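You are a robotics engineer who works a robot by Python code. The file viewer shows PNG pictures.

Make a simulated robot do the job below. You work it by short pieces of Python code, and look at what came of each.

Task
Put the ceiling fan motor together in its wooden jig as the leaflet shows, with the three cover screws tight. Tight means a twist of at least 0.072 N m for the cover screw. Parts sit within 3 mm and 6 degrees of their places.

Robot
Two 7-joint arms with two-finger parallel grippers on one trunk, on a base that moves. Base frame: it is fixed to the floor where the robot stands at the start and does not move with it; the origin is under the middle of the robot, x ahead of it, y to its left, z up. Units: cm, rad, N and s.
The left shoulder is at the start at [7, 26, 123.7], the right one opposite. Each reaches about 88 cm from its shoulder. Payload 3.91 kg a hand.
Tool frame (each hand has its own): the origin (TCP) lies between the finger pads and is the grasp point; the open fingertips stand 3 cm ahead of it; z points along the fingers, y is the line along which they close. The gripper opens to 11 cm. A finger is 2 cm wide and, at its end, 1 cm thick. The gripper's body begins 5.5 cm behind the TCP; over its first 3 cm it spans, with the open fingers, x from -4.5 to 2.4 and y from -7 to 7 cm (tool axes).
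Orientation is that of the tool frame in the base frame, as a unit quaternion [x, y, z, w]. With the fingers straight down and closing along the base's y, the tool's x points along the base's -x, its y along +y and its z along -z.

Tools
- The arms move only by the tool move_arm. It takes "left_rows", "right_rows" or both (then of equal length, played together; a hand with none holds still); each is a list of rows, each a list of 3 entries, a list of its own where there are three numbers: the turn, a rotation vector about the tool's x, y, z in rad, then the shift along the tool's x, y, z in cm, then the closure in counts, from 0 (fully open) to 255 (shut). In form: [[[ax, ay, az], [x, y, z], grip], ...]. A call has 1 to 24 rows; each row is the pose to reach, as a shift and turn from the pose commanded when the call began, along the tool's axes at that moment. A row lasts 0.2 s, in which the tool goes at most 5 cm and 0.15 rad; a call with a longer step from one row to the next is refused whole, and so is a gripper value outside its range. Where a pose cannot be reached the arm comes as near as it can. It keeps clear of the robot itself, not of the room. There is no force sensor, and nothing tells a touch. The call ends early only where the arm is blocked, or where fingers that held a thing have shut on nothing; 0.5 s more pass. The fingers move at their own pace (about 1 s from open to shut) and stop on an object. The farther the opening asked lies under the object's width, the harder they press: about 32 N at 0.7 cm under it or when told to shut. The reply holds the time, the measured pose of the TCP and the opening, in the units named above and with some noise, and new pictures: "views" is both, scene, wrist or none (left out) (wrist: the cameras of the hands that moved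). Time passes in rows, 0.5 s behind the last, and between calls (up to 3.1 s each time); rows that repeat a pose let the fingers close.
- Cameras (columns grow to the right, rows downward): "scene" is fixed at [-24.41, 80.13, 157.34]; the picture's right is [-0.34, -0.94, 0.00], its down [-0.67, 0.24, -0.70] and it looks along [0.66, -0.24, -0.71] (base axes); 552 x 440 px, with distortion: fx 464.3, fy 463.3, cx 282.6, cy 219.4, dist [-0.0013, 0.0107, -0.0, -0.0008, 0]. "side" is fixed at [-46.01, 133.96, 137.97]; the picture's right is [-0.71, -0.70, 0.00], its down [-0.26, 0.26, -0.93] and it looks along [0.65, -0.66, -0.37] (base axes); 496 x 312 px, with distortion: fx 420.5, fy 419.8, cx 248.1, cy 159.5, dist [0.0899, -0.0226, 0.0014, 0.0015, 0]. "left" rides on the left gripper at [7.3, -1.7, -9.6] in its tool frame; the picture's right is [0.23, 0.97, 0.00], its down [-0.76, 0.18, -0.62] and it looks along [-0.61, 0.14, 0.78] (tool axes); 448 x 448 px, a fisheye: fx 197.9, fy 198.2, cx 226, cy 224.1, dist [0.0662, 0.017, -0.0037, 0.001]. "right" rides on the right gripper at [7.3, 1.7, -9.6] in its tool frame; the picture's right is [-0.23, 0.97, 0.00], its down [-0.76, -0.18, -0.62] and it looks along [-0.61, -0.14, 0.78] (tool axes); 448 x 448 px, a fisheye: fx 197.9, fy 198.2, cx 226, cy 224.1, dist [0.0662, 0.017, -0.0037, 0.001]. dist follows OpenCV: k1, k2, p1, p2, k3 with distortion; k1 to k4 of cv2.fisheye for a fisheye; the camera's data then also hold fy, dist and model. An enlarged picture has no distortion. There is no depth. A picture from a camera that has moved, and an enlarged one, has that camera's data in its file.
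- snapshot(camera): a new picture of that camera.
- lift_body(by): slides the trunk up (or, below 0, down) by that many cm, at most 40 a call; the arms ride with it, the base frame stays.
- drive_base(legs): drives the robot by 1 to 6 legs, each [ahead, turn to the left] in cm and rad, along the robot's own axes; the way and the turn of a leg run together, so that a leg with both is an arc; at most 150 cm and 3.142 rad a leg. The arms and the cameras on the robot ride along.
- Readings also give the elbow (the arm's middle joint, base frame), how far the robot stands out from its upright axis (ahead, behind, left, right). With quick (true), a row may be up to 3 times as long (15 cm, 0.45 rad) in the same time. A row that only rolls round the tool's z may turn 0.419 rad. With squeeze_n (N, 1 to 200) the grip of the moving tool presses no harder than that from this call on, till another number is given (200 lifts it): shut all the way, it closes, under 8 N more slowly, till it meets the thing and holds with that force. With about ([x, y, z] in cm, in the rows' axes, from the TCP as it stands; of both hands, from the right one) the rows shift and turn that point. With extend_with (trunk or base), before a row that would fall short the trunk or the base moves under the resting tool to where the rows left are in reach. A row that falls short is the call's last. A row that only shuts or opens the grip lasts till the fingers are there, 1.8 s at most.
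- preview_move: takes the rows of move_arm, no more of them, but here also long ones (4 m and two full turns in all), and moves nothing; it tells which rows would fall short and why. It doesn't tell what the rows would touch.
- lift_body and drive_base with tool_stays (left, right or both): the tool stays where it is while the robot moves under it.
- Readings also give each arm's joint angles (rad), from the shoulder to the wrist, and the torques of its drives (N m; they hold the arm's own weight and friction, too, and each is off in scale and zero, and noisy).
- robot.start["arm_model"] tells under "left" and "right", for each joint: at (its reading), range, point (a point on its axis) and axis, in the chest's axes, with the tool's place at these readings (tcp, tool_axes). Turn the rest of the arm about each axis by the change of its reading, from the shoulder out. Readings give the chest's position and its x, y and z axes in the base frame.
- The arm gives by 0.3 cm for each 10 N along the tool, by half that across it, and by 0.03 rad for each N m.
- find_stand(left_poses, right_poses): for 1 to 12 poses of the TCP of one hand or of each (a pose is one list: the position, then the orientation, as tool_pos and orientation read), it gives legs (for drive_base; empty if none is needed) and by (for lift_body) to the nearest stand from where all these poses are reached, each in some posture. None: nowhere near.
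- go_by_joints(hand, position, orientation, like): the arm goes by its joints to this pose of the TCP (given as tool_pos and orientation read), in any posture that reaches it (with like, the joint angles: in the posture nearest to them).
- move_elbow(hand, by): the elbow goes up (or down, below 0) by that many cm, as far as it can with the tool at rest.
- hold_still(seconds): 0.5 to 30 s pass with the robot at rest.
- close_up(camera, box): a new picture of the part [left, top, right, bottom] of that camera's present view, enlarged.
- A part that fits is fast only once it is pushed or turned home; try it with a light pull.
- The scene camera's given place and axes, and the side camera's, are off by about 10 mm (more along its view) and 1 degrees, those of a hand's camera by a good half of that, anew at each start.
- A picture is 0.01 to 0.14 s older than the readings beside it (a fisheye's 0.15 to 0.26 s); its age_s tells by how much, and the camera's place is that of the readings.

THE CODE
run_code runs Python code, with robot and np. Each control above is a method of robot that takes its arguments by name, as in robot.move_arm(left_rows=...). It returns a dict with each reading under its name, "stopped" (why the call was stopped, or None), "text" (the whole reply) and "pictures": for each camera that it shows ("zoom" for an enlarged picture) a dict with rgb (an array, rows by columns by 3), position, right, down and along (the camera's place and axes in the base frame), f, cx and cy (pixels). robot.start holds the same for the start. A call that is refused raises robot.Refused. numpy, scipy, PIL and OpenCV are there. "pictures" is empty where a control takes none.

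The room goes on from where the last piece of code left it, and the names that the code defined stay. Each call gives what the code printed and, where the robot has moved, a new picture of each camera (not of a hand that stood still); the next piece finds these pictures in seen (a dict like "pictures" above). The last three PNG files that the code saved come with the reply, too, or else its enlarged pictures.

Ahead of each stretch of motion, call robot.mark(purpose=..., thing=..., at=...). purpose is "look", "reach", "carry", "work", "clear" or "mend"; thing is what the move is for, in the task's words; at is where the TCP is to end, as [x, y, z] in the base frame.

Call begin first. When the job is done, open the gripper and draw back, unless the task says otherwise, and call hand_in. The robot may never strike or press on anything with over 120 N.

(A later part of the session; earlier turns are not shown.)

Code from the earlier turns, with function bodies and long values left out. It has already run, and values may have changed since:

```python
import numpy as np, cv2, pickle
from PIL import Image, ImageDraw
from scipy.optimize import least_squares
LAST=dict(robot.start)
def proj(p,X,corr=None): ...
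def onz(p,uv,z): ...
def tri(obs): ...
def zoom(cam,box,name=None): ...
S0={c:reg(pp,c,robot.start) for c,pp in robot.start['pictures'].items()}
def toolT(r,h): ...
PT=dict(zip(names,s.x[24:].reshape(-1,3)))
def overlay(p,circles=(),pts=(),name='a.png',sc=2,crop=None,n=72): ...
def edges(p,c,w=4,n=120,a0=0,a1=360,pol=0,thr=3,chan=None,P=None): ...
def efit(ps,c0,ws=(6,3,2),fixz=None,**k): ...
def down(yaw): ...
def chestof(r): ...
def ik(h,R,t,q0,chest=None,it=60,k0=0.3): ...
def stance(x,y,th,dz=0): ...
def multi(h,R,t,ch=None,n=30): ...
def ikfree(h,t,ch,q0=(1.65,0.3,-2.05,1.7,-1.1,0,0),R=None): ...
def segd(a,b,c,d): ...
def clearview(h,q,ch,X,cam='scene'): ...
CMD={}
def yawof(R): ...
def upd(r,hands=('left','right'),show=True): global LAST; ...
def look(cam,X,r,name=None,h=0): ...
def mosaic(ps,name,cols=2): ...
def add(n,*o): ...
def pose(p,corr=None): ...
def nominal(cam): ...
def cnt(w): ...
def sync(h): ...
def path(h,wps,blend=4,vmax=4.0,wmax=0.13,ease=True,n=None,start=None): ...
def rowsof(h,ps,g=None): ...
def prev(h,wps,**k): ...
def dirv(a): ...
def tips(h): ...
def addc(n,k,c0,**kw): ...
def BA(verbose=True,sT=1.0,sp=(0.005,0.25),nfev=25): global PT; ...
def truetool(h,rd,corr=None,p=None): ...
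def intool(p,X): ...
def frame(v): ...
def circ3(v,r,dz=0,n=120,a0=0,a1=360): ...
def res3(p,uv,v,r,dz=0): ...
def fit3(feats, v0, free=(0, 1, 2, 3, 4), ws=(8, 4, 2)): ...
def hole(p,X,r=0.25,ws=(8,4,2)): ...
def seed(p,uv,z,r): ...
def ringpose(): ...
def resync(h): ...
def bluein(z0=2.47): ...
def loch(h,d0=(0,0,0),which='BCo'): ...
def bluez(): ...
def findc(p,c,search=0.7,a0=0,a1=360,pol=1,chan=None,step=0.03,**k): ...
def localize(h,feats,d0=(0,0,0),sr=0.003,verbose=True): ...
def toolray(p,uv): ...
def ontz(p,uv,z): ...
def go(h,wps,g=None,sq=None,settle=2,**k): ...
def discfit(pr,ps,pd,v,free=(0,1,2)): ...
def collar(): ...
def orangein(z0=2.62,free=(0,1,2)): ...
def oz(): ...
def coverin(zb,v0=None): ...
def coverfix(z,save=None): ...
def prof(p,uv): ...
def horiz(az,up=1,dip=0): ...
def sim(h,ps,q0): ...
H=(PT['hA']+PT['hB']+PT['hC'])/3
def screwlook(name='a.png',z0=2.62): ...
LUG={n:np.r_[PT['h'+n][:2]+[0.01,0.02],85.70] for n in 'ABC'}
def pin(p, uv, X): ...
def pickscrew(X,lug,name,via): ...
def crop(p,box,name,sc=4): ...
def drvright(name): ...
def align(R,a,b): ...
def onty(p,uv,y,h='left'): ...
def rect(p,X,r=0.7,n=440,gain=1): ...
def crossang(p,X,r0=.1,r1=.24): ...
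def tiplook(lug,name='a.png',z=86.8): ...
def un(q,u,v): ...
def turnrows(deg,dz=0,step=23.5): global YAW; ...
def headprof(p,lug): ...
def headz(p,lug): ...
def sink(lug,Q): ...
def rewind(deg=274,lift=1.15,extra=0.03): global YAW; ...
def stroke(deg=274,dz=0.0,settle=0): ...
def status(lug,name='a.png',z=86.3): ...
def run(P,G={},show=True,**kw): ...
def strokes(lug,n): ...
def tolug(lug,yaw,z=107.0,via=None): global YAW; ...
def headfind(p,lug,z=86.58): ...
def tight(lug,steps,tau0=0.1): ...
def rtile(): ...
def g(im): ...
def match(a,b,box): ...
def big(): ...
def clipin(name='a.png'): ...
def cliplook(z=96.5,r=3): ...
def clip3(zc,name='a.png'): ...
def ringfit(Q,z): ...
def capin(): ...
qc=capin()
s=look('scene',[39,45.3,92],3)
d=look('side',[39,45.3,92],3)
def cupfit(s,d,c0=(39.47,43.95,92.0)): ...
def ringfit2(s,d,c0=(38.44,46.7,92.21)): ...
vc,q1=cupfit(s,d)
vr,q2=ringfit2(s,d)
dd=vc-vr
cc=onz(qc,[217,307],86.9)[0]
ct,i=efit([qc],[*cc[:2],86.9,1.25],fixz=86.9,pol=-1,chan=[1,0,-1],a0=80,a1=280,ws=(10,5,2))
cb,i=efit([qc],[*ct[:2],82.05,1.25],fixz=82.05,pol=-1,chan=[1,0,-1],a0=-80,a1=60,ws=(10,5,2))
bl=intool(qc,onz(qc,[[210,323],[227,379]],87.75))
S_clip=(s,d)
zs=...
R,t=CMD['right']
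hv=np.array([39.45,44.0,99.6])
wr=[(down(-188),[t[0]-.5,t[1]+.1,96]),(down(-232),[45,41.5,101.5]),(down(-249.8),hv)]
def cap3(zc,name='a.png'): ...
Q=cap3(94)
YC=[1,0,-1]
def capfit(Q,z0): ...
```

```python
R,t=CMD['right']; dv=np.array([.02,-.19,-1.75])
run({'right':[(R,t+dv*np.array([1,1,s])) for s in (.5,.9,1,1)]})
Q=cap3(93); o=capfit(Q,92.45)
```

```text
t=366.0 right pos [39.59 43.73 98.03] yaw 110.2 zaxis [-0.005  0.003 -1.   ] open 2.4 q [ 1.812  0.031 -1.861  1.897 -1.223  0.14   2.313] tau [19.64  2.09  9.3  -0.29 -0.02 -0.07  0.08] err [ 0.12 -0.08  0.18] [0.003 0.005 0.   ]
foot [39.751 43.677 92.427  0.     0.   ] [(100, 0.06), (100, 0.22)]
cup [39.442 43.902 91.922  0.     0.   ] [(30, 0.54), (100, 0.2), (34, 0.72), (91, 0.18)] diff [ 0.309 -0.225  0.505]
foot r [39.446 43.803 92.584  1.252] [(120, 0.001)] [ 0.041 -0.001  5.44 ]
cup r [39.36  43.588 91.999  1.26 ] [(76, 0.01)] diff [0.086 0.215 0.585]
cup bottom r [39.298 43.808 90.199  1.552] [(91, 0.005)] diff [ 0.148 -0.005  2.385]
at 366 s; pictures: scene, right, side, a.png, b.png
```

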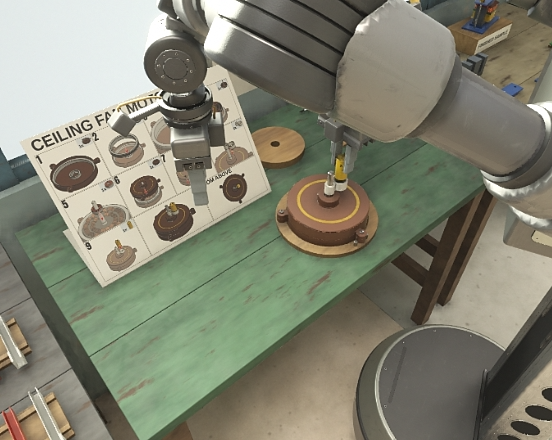

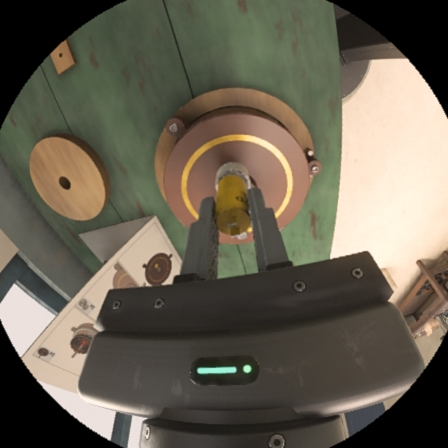

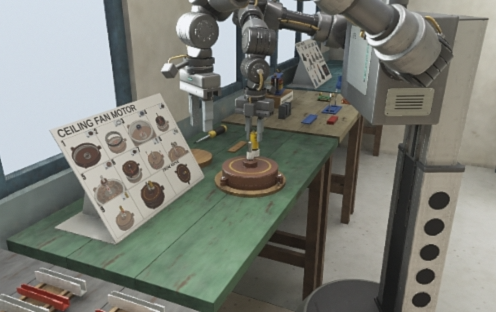

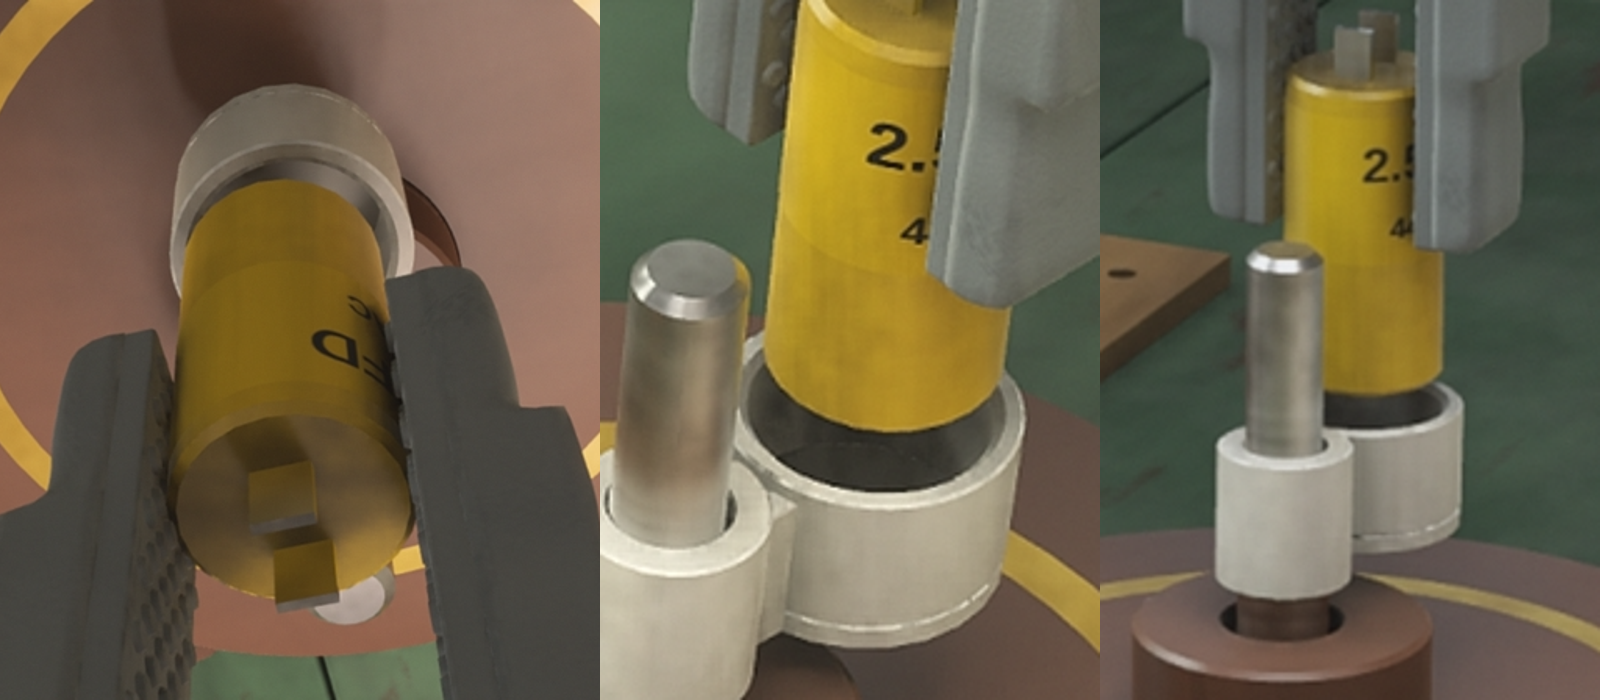

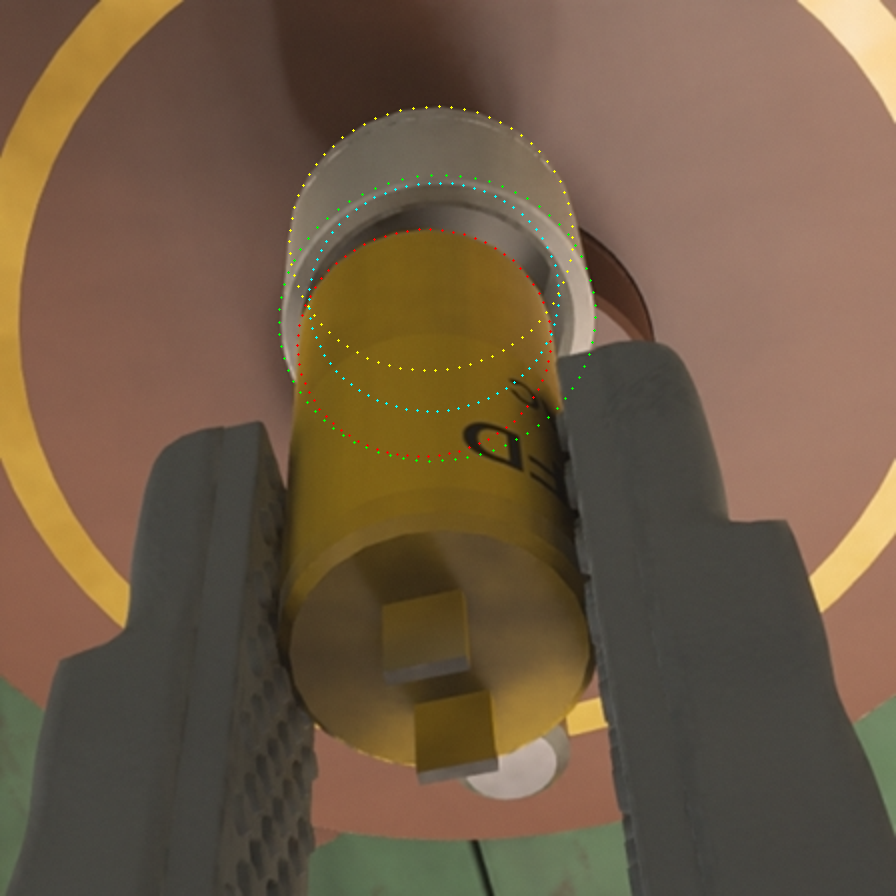

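```python
R,t=CMD['right']; dv=np.array([-.07,.04,-1.5])
run({'right':[(R,t+dv*np.array([1,1,s])) for s in (.12,.35,.65,1)]})
Q=cap3(93); print(cupfit(Q['scene'],Q['side']))
```

```text
t=367.3 right pos [39.47 43.74 96.56] yaw 110.4 zaxis [ 0.002  0.006 -1.   ] open 2.4 q [ 1.784  0.023 -1.878  1.894 -1.216  0.101  2.314] tau [18.31  1.7   7.62  0.26 -0.72  0.17 -0.01] err [ 0.07 -0.11  0.21] [ 0.006 -0.002  0.003]
(array([39.43 , 43.88 , 91.984,  0.   ,  0.   ]), [(11, 1.11), (100, 0.13), (31, 1.15), (89, 0.23)])
at 367 s; pictures: scene, right, side, a.png
```

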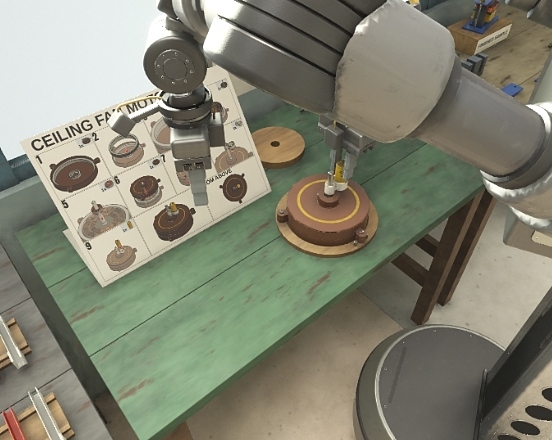

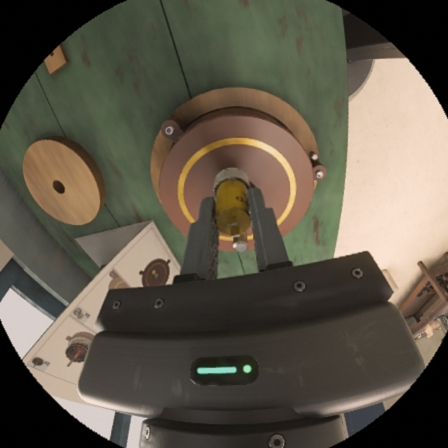

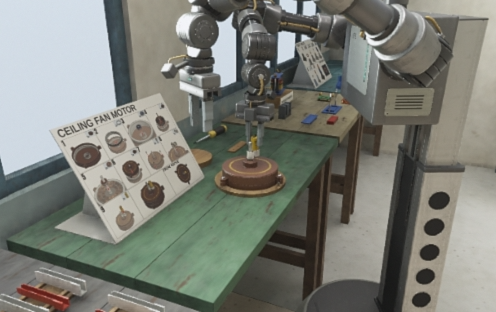

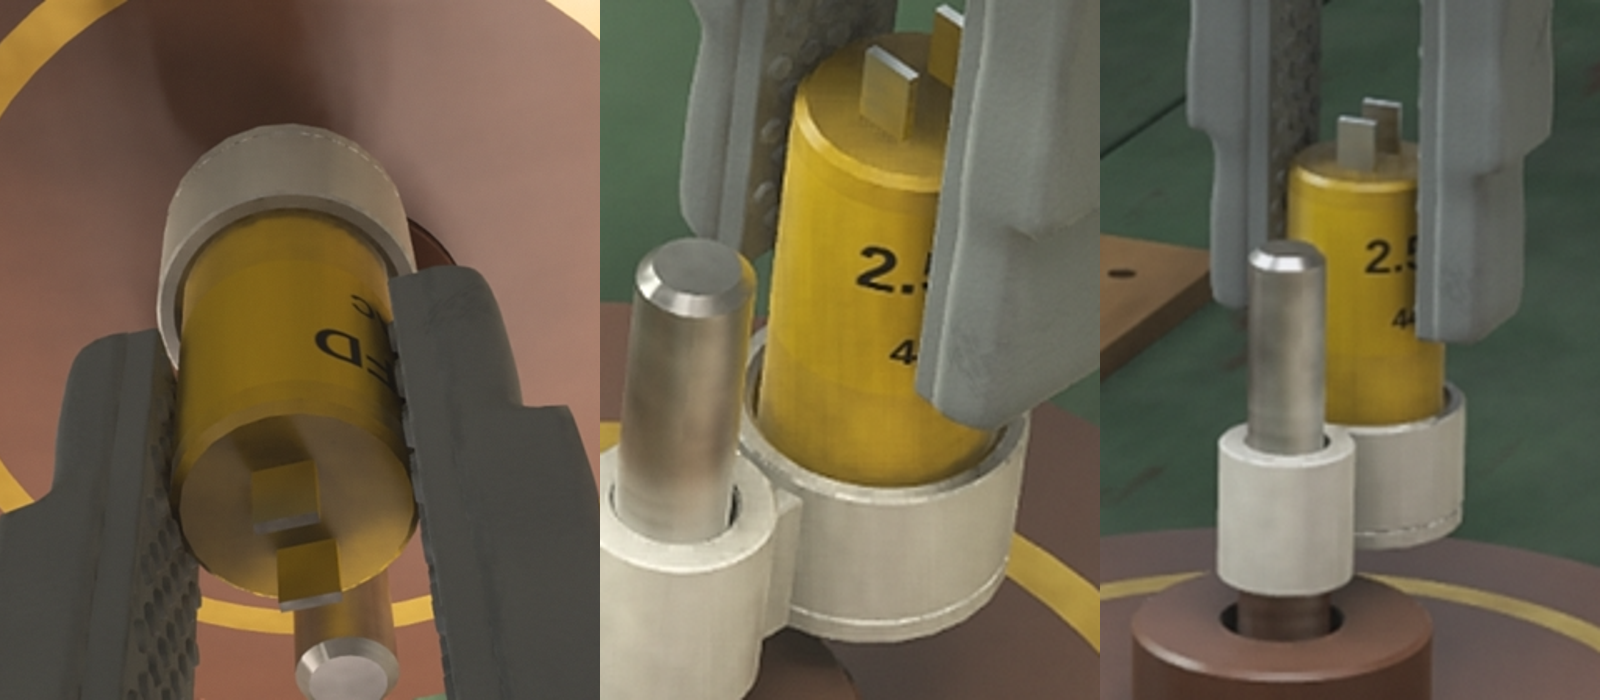

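```python
R,t=CMD['right']; dv=np.array([.08,.06,-1.0])
robot.mark(purpose='work',thing='yellow capacitor, pressed home',at=list(t+[.08,.06,-.6]))
run({'right':[(R,t+dv*np.array([1,1,s])) for s in (.25,.55,.8,1)]})
Q=cap3(93)
def topfit(Q,z0):
    s,d=Q['scene'],Q['side']
    fe=[(s,1.25,0,dict(a0=10,a1=70,pol=-1,chan=YC)),(d,1.25,0,dict(a0=0,a1=45,pol=-1,chan=YC))]
    return fit3(fe,[39.45,43.9,z0,0,0],free=(2,),ws=(12,6,3,2))
print(topfit(Q,95.3), ringfit2(Q['scene'],Q['side']))
```

```text
t=368.4 right pos [39.54 43.82 95.84] yaw 110.2 zaxis [ 0.005  0.011 -1.   ] open 2.4 q [ 1.77   0.023 -1.887  1.883 -1.213  0.086  2.304] tau [16.29  1.87  6.48  0.42 -0.43  0.3   0.08] err [ 0.06 -0.09  0.49] [ 0.011 -0.005  0.   ]
(array([39.45 , 43.9  , 95.315,  0.   ,  0.   ]), [(100, 0.76), (100, 0.19)]) (array([38.444, 46.626, 92.21 ,  0.   ,  0.   ]), [(100, 0.13), (100, 0.09), (100, 0.15)])
at 368 s; pictures: scene, right, side, a.png
```

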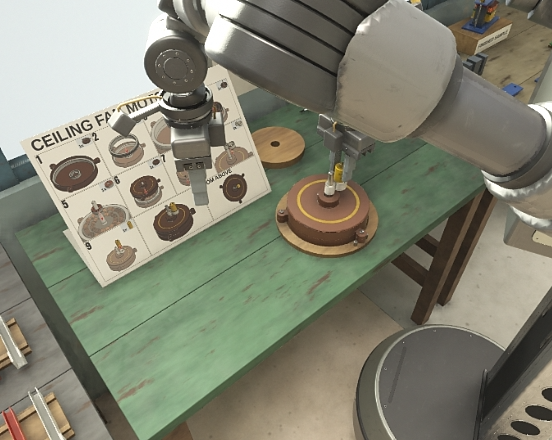

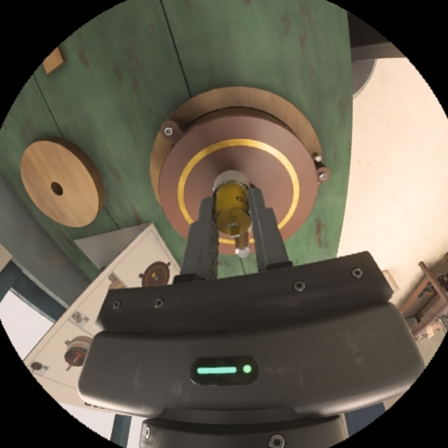

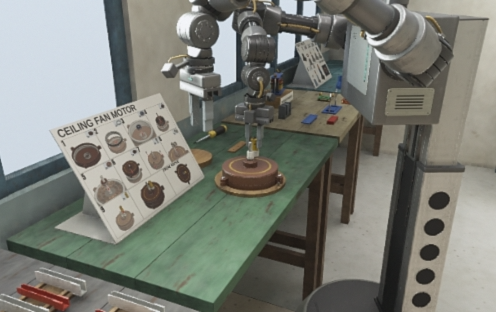

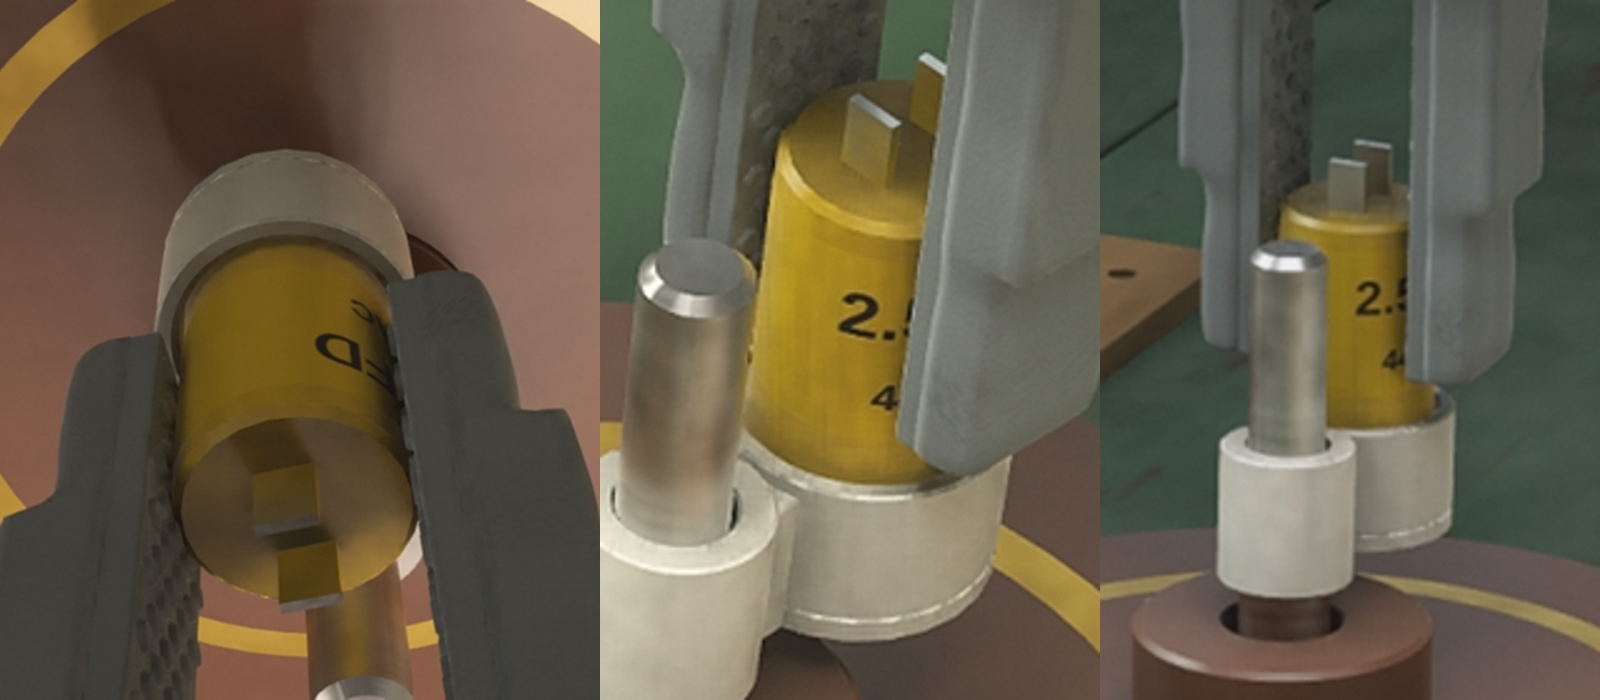

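```python
def cupaz(Q,name=None):
    s,d=Q['scene'],Q['side']
    vr,_=ringfit2(s,d,(38.44,46.66,92.21))
    def cen(x): return np.array([vr[0]+2.92*np.cos(np.radians(x[0])),vr[1]+2.92*np.sin(np.radians(x[0])),x[1],0,0])
    x=np.array([-69.,vr[2]-.24])
    for w in (10,5,2):
        ob=[]
        for p,k in ((s,dict(a0=185,a1=240)),(d,dict(a0=125,a1=220))):
            e=edges(p,None,w,P=circ3(cen(x),1.6,-1.88,100,k['a0'],k['a1']),pol=-1); ob.append((p,e))
        x=least_squares(lambda x:np.concatenate([res3(p,e,cen(x),1.6,-1.88) for p,e in ob]),x,loss='cauchy',f_scale=max(.5,w/4)).x
    print('ring',vr[:3],'cup az, z',x)
    if name: overlay(s,[np.r_[cen(x)[:3],1.6],np.r_[cen(x)[:2],x[1]-1.88,1.6]],name=name,sc=4,crop=(140,100,400,350))
    return x
cupaz({'scene':S_clip[0],'side':S_clip[1]}); cupaz(Q,'b.png')
```

```text
ring [38.477 46.671 92.185] cup az, z [-70.415  91.901]
ring [38.444 46.626 92.21 ] cup az, z [-66.834  91.885]
at 368 s; pictures: b.png
```

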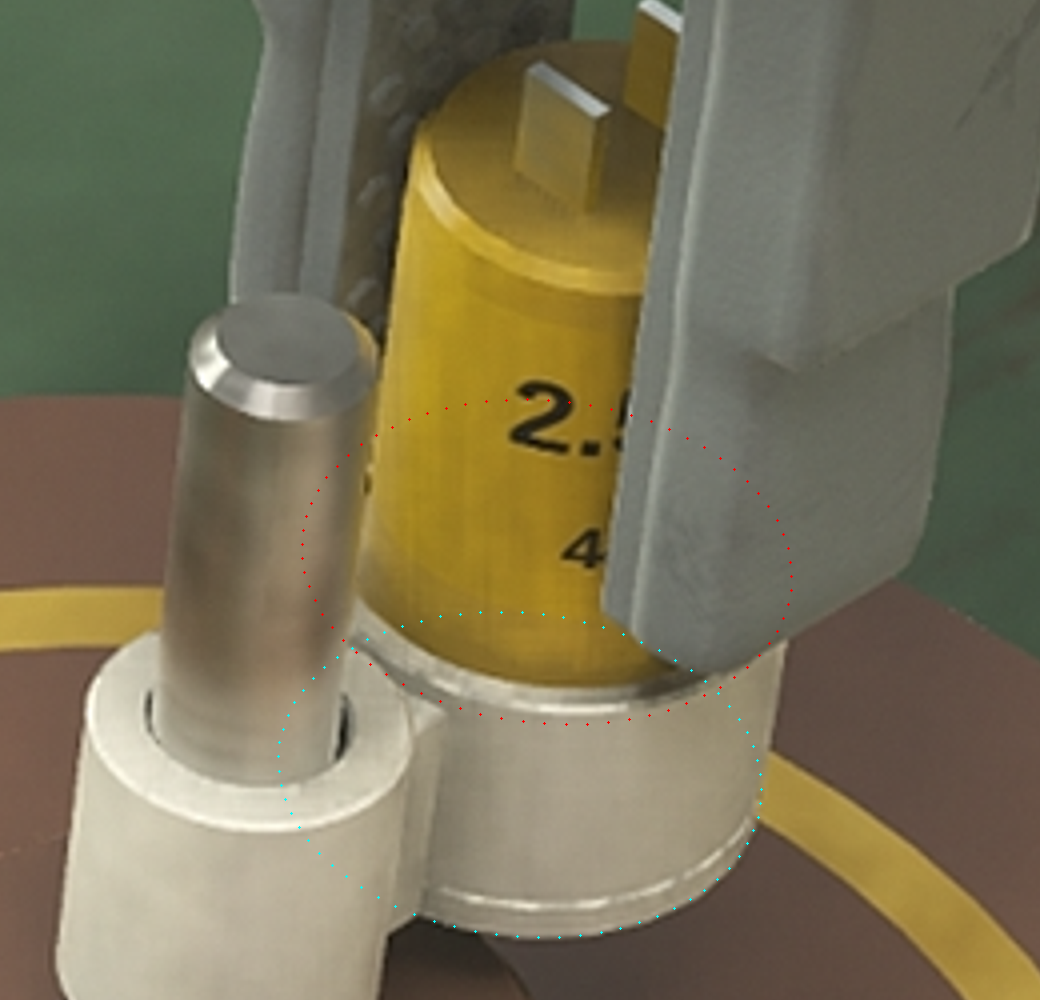

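```python
R,t=CMD['right']; print(t); xy=t[:2]+[-.07,-.04]
run({'right':[(R,np.r_[xy,t[2]-.25])]},show=False)
Q=cap3(93,'b.png'); print(topfit(Q,95.3),LAST['right_tool_pos'],LAST['right_joint torques']); cupaz(Q)
robot.mark(purpose='work',thing='yellow capacitor, light pull',at=[*xy,96.0])
run({'right':[(R,np.r_[xy,95.68])]},show=False)
run({'right':[(R,np.r_[xy,z]) for z in (95.68,95.7,95.85,96.05)]},squeeze_n=2)
Q=cap3(93); print(topfit(Q,95.45)); cupaz(Q)
```

```text
[39.48 43.91 95.35]
(array([39.45 , 43.9  , 95.312,  0.   ,  0.   ]), [(100, 0.81), (100, 0.05)]) [39.54, 43.81, 95.83] [13.9, 0.36, 5.88, 0.44, 0.18, 0.22, 0.1]
ring [38.444 46.627 92.208] cup az, z [-66.734  91.872]
t=370.7 right pos [39.44 43.78 96.18] yaw 110.4 zaxis [-0.     0.003 -1.   ] open 2.44 q [ 1.773  0.021 -1.88   1.885 -1.22   0.099  2.307] tau [19.81  2.3   8.98 -0.01 -0.49  0.26  0.03] err [ 0.03 -0.09  0.13] [0.003 0.    0.003]
(array([39.45 , 43.9  , 95.434,  0.   ,  0.   ]), [(58, 0.8), (51, 0.91)])
ring [38.48  46.614 92.254] cup az, z [-70.522  91.997]
at 371 s; pictures: scene, right, side, b.png, a.png
```

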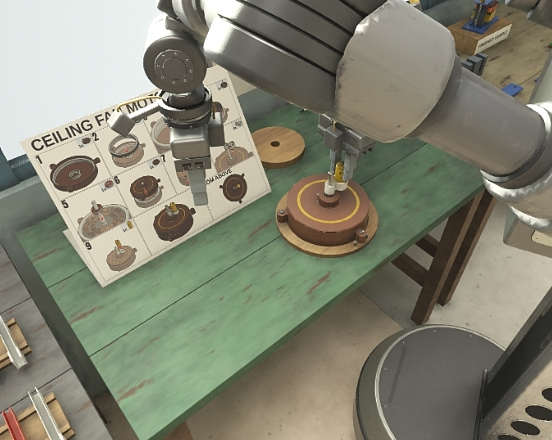

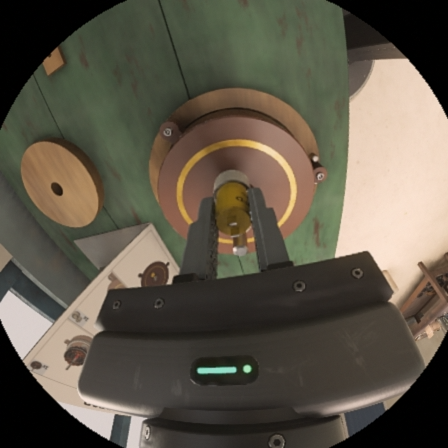

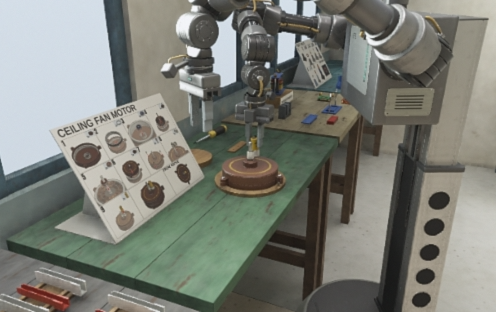

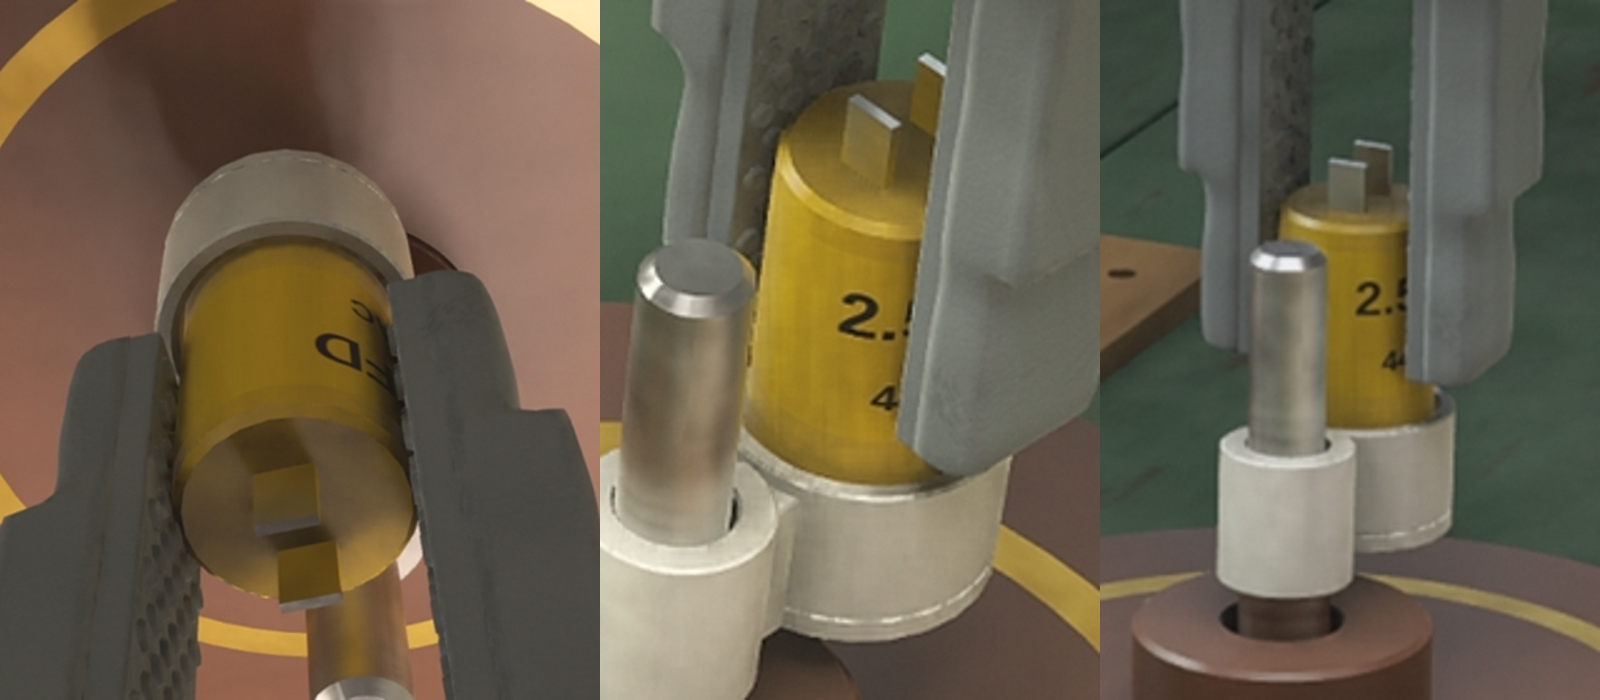

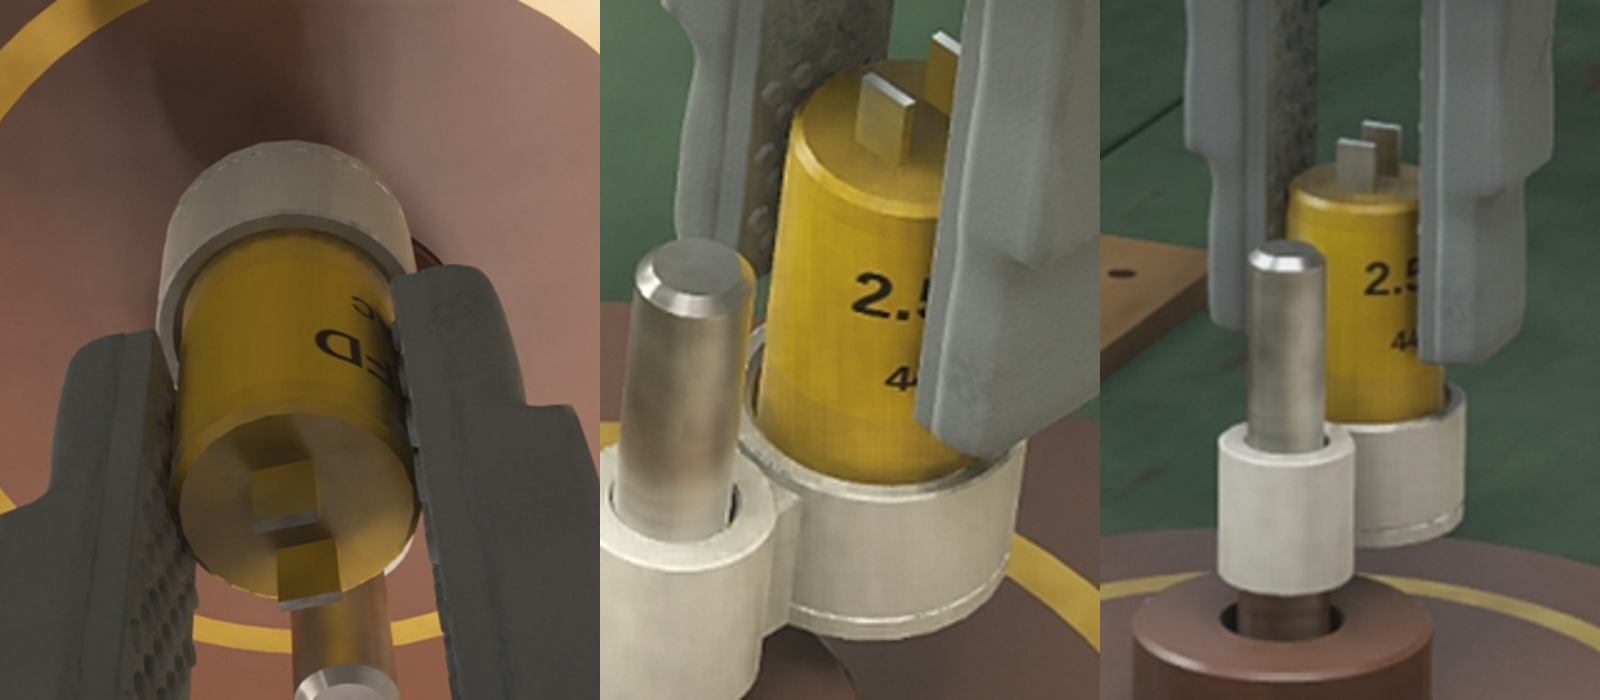

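```python
robot.mark(purpose='work',thing='yellow capacitor, pressed home',at=[*xy,95.7])
run({'right':[(R,np.r_[xy,z]) for z in (95.95,95.7,95.45,95.25)]},squeeze_n=20)
Q=cap3(93); print(topfit(Q,95.3)); cupaz(Q)
```

```text
t=371.9 right pos [39.65 43.81 95.76] yaw 110.2 zaxis [ 0.001  0.004 -1.   ] open 2.38 q [ 1.777  0.017 -1.899  1.88  -1.199  0.096  2.304] tau [14.56  0.42  6.7  -0.14  0.32 -0.14  0.05] err [ 0.24 -0.06  0.51] [ 0.004 -0.001  0.   ]
(array([39.45 , 43.9  , 94.989,  0.   ,  0.   ]), [(47, 1.31), (85, 0.53)])
ring [38.449 46.642 92.213] cup az, z [-69.917  91.884]
at 372 s; pictures: scene, right, side, a.png
```

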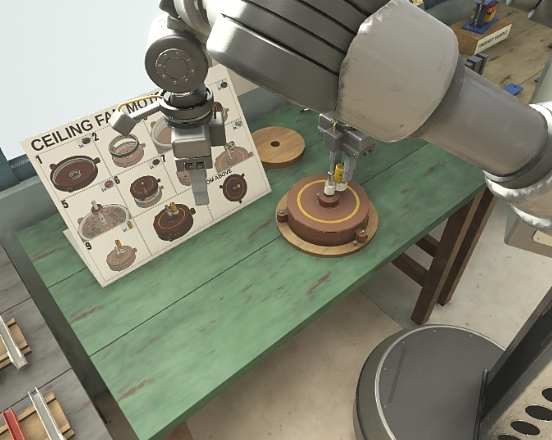

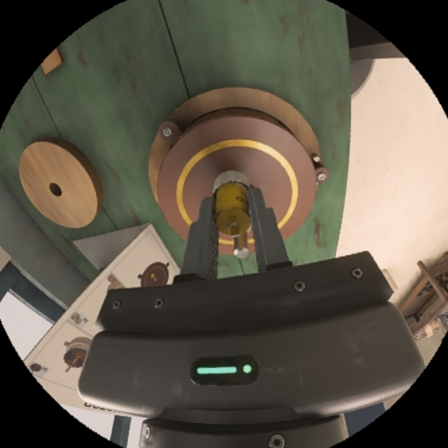

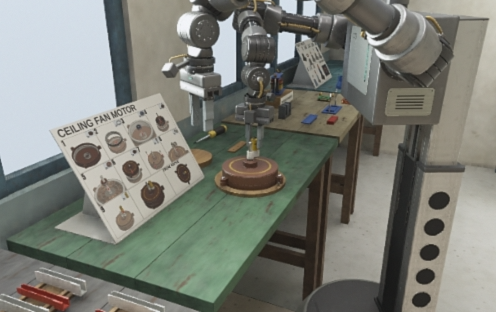

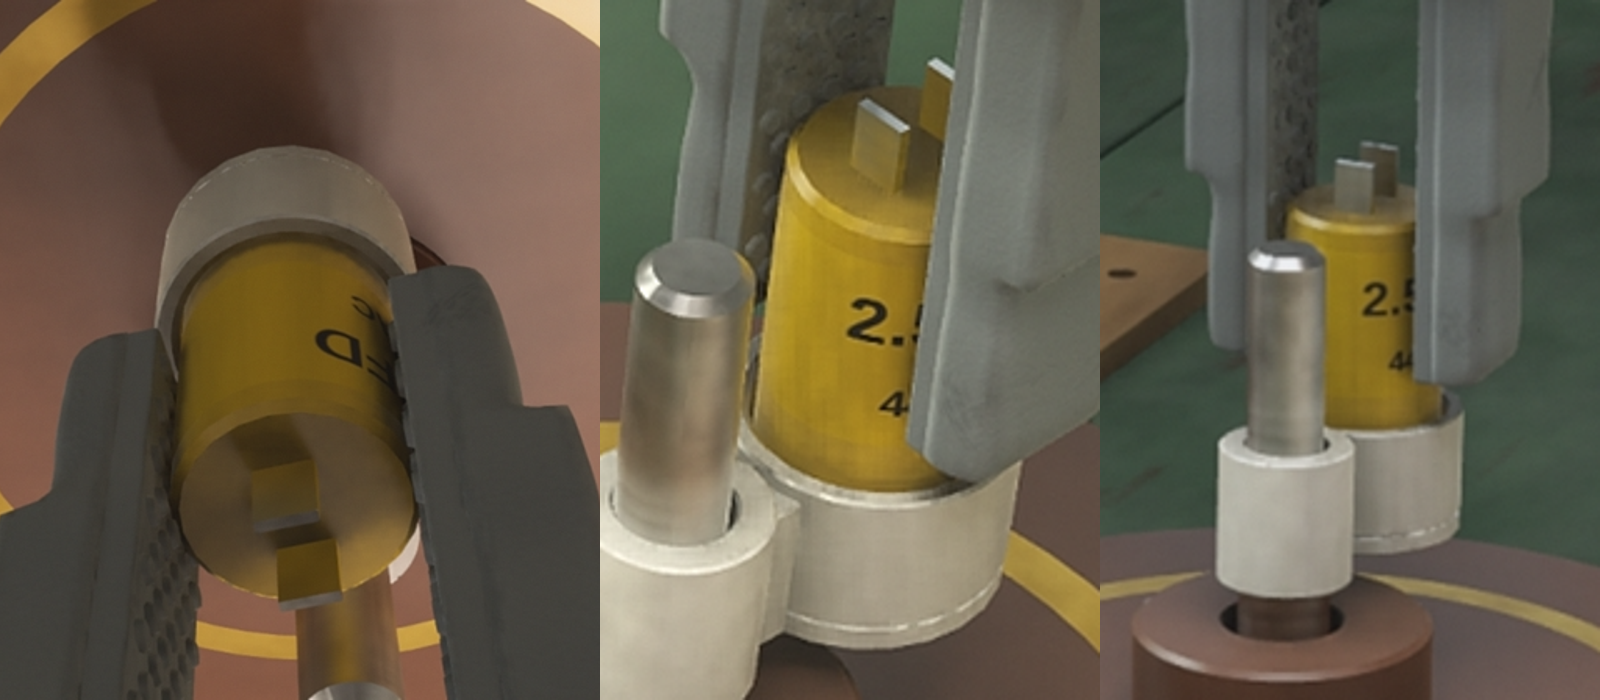

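```python
robot.mark(purpose='clear',thing='yellow capacitor',at=[*xy,106])
run({'right':[(R,np.r_[xy+[.05,0],95.48])]*2},{'right':[255,cnt(5.5)]},show=False)
print(LAST['right_opening'])
go('right',[(R,np.r_[xy+[.05,0],106])],vmax=3.2,settle=1)
Q={c:look(c,[39,45.3,93],3) for c in('scene','side')}; cupaz(Q)
qr=look('right',[39,45.2,93.5],3.2,h=2.5); qw=look('right',[*H[:2],86],12)
mosaic([Q['scene'],Q['side'],qr,qw],'a.png')
```

```text
5.5
t=374.3 right pos [ 39.59  43.67 106.26] yaw 110.2 zaxis [ 0.001  0.004 -1.   ] open 5.5 q [ 2.014  0.052 -1.813  1.93  -1.206  0.335  2.342] tau [18.87  3.81  8.98 -2.16 -0.15  0.04  0.08] err [ 0.13 -0.2   0.26] [ 0.004 -0.001  0.   ]
ring [38.471 46.667 92.184] cup az, z [-70.002  91.898]
at 374 s; pictures: scene, right, side, a.png
```

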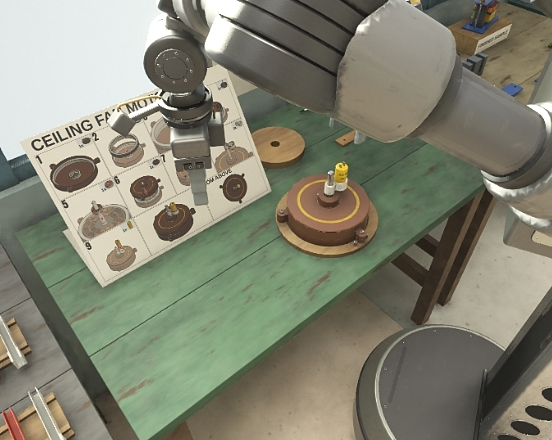

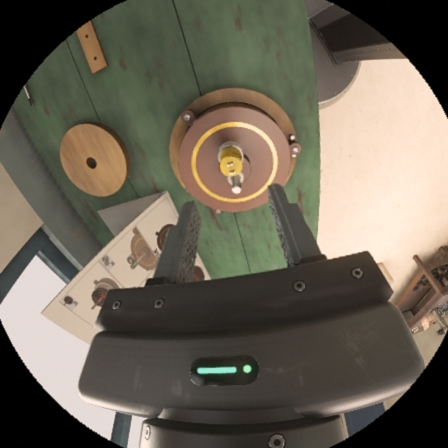

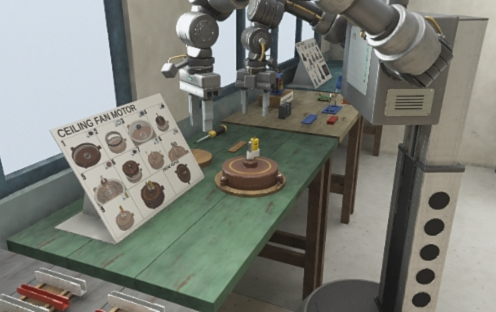

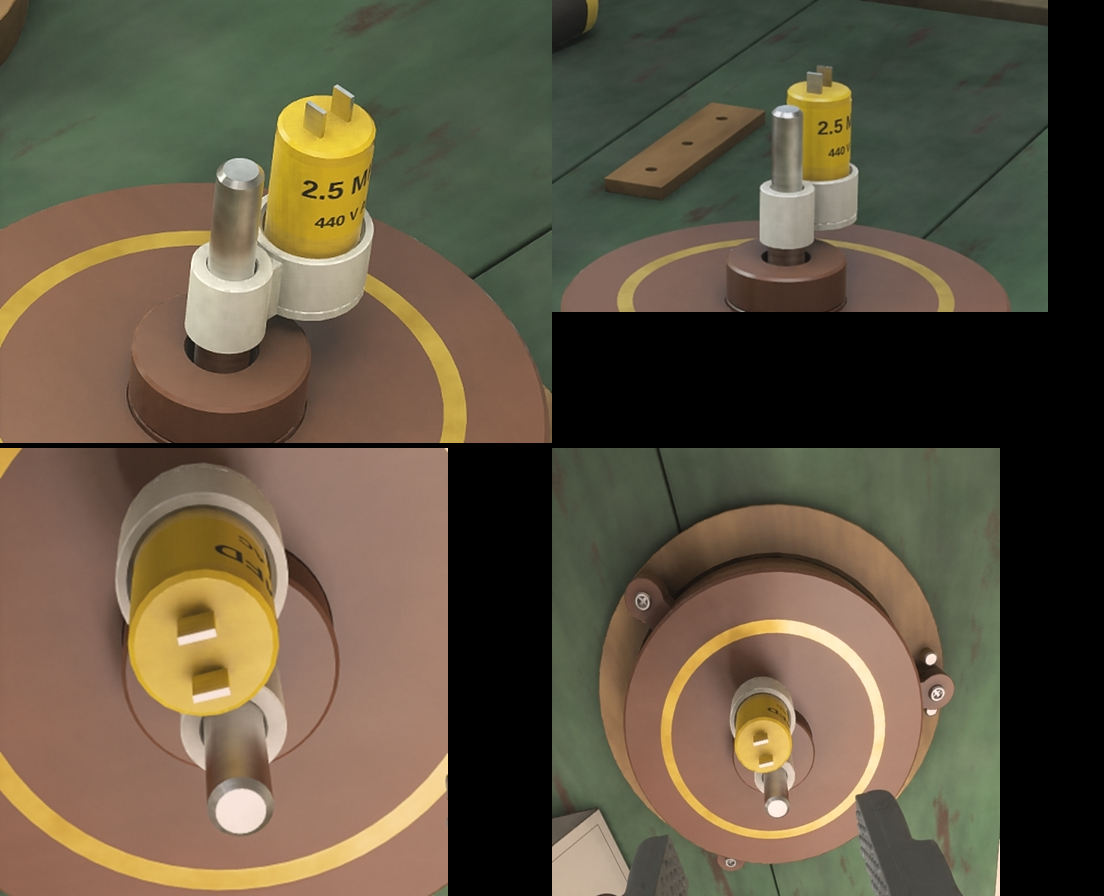

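```python
b1,_=tri([(Q['scene'],[316,106]),(Q['side'],[815-552,72])]); b2,_=tri([(Q['scene'],[344,89]),(Q['side'],[824.5-552,66])]); print(b1,b2)
bl=onz(qr,[[197,636-448],[212,694-448]],96.1); d=bl[0]-bl[1]; print('blades az',np.degrees(np.arctan2(d[1],d[0])))
shp=onz(qr,[241,811-448],95.47)[0]; d=bl.mean(0)-shp; print('cap az',np.degrees(np.arctan2(d[1],d[0])),np.hypot(*d[:2]))
ims=[look('scene',np.r_[LUG['A'][:2],85],2),look('side',np.r_[LUG['B'][:2],85],2),look('right',np.r_[LUG['C'][:2],85.5],2),look('side',[80,30,83],9)]
mosaic(ims,'a.png')
overlay(ims[3],pts=[PT['dtip'],PT['dneck']],name='b.png')
now=robot.snapshot(camera='side')['pictures']['side']['rgb']; n2=robot.snapshot(camera='scene')['pictures']['scene']['rgb']
mosaic([{'rgb':S0['scene']['rgb']},{'rgb':n2},{'rgb':S0['side']['rgb']},{'rgb':now}],'c.png')
```

```text
[39.285 44.305 96.192] [39.75  43.293 96.097]
blades az -68.29228043175733
cap az -69.62720706126704 3.0781806447869005
at 374 s; pictures: a.png, b.png, c.png
```

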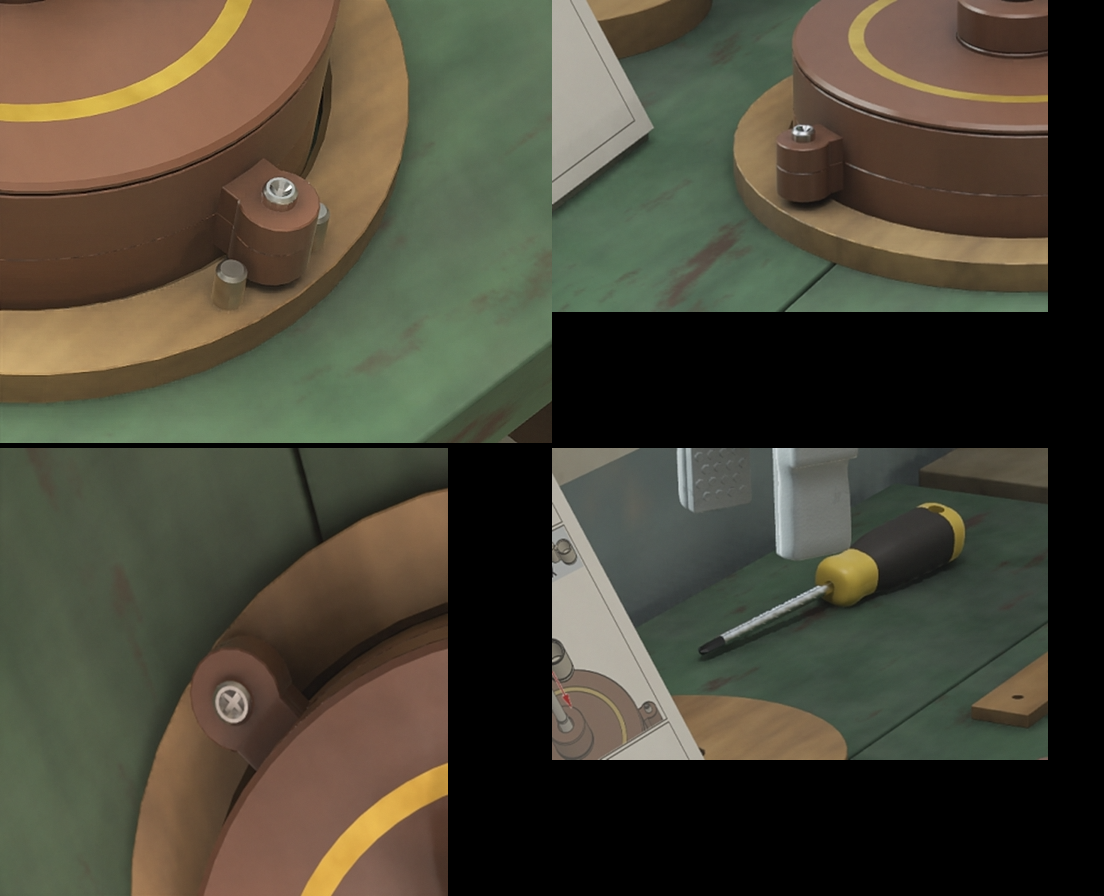

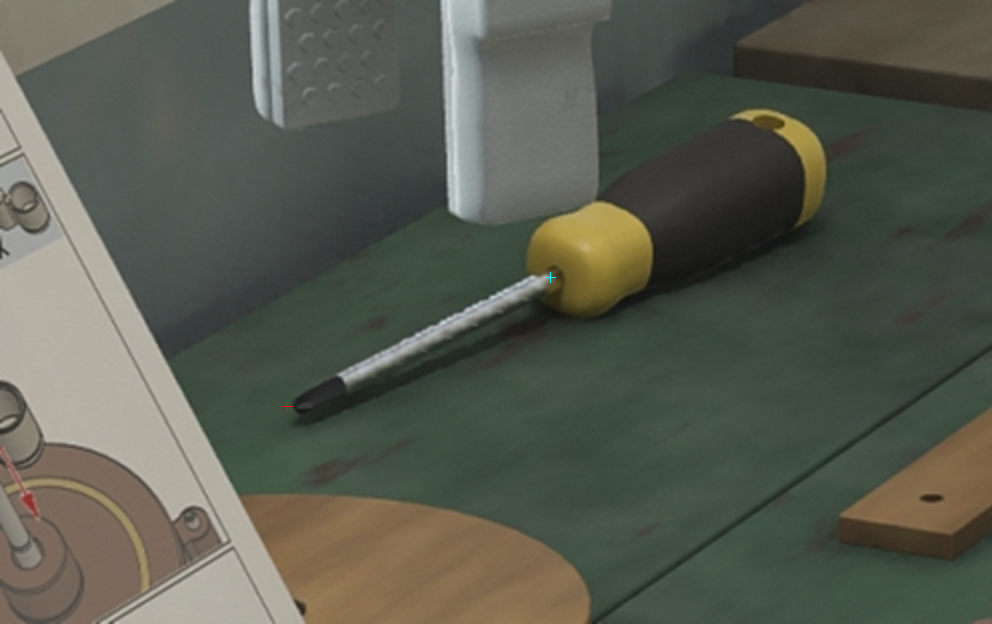

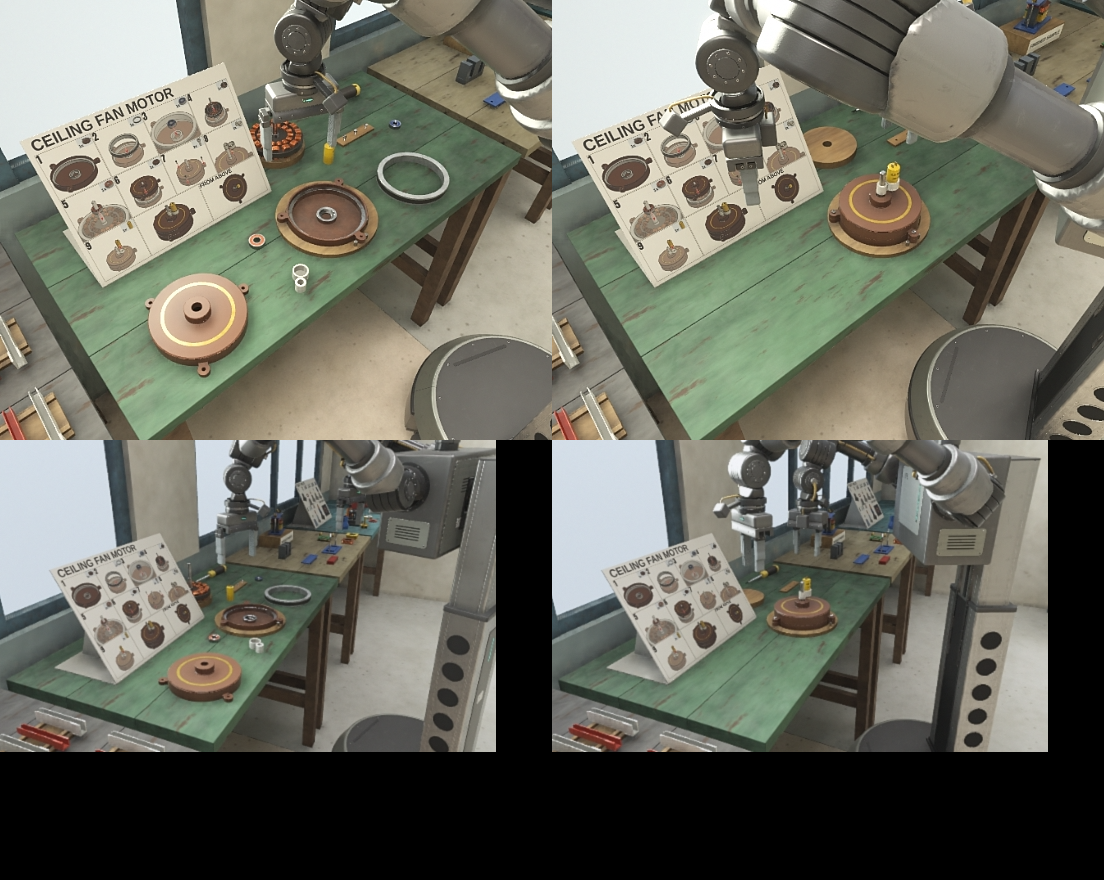

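```python
robot.mark(purpose='clear',thing='finished ceiling fan motor',at=[46,24,113])
pr=path('right',[(down(-225),[46,24,113])])
run({'right':pr,'left':[CMD['left']]},{'right':0,'left':0},squeeze_n=200)
Q={c:look(c,[39,45.3,93],3) for c in('scene','side')}; cupaz(Q)
mosaic([look('scene',[*H[:2],88],12,h=4),look('side',[*H[:2],88],12,h=6),Q['scene'],Q['side']],'a.png')
```

```text
t=377.9 right pos [ 45.58  24.46 112.59] yaw 133.9 zaxis [-0.005 -0.007 -1.   ] open 11.01 q [ 2.768  0.213 -2.567  2.513 -0.403  0.389  1.95 ] tau [10.87 -0.61  4.9  -2.01  0.02 -0.05  0.04] err [-0.42  0.46 -0.41] [-0.007  0.005 -0.018]
t=377.9 left pos [ 28.16  73.98 111.19] yaw -100.0 zaxis [-0.002 -0.001 -1.   ] open 11.01 q [ 2.196  0.461 -2.246  1.595 -1.192  0.545  0.065] tau [20.21 -2.98  5.71 -3.75  0.02 -0.05  0.12] err [ 0.16 -0.02  0.19] [-0.001  0.002  0.   ]
['right hand out of reach, approached as far as the arm can: row 7 (row 7: joint 3, 4 at its end (1 is at the shoulder); short by 0.9 cm and 0.017 rad)']
ring [38.471 46.667 92.184] cup az, z [-70.047  91.902]
at 378 s; pictures: scene, right, left, side, a.png
```

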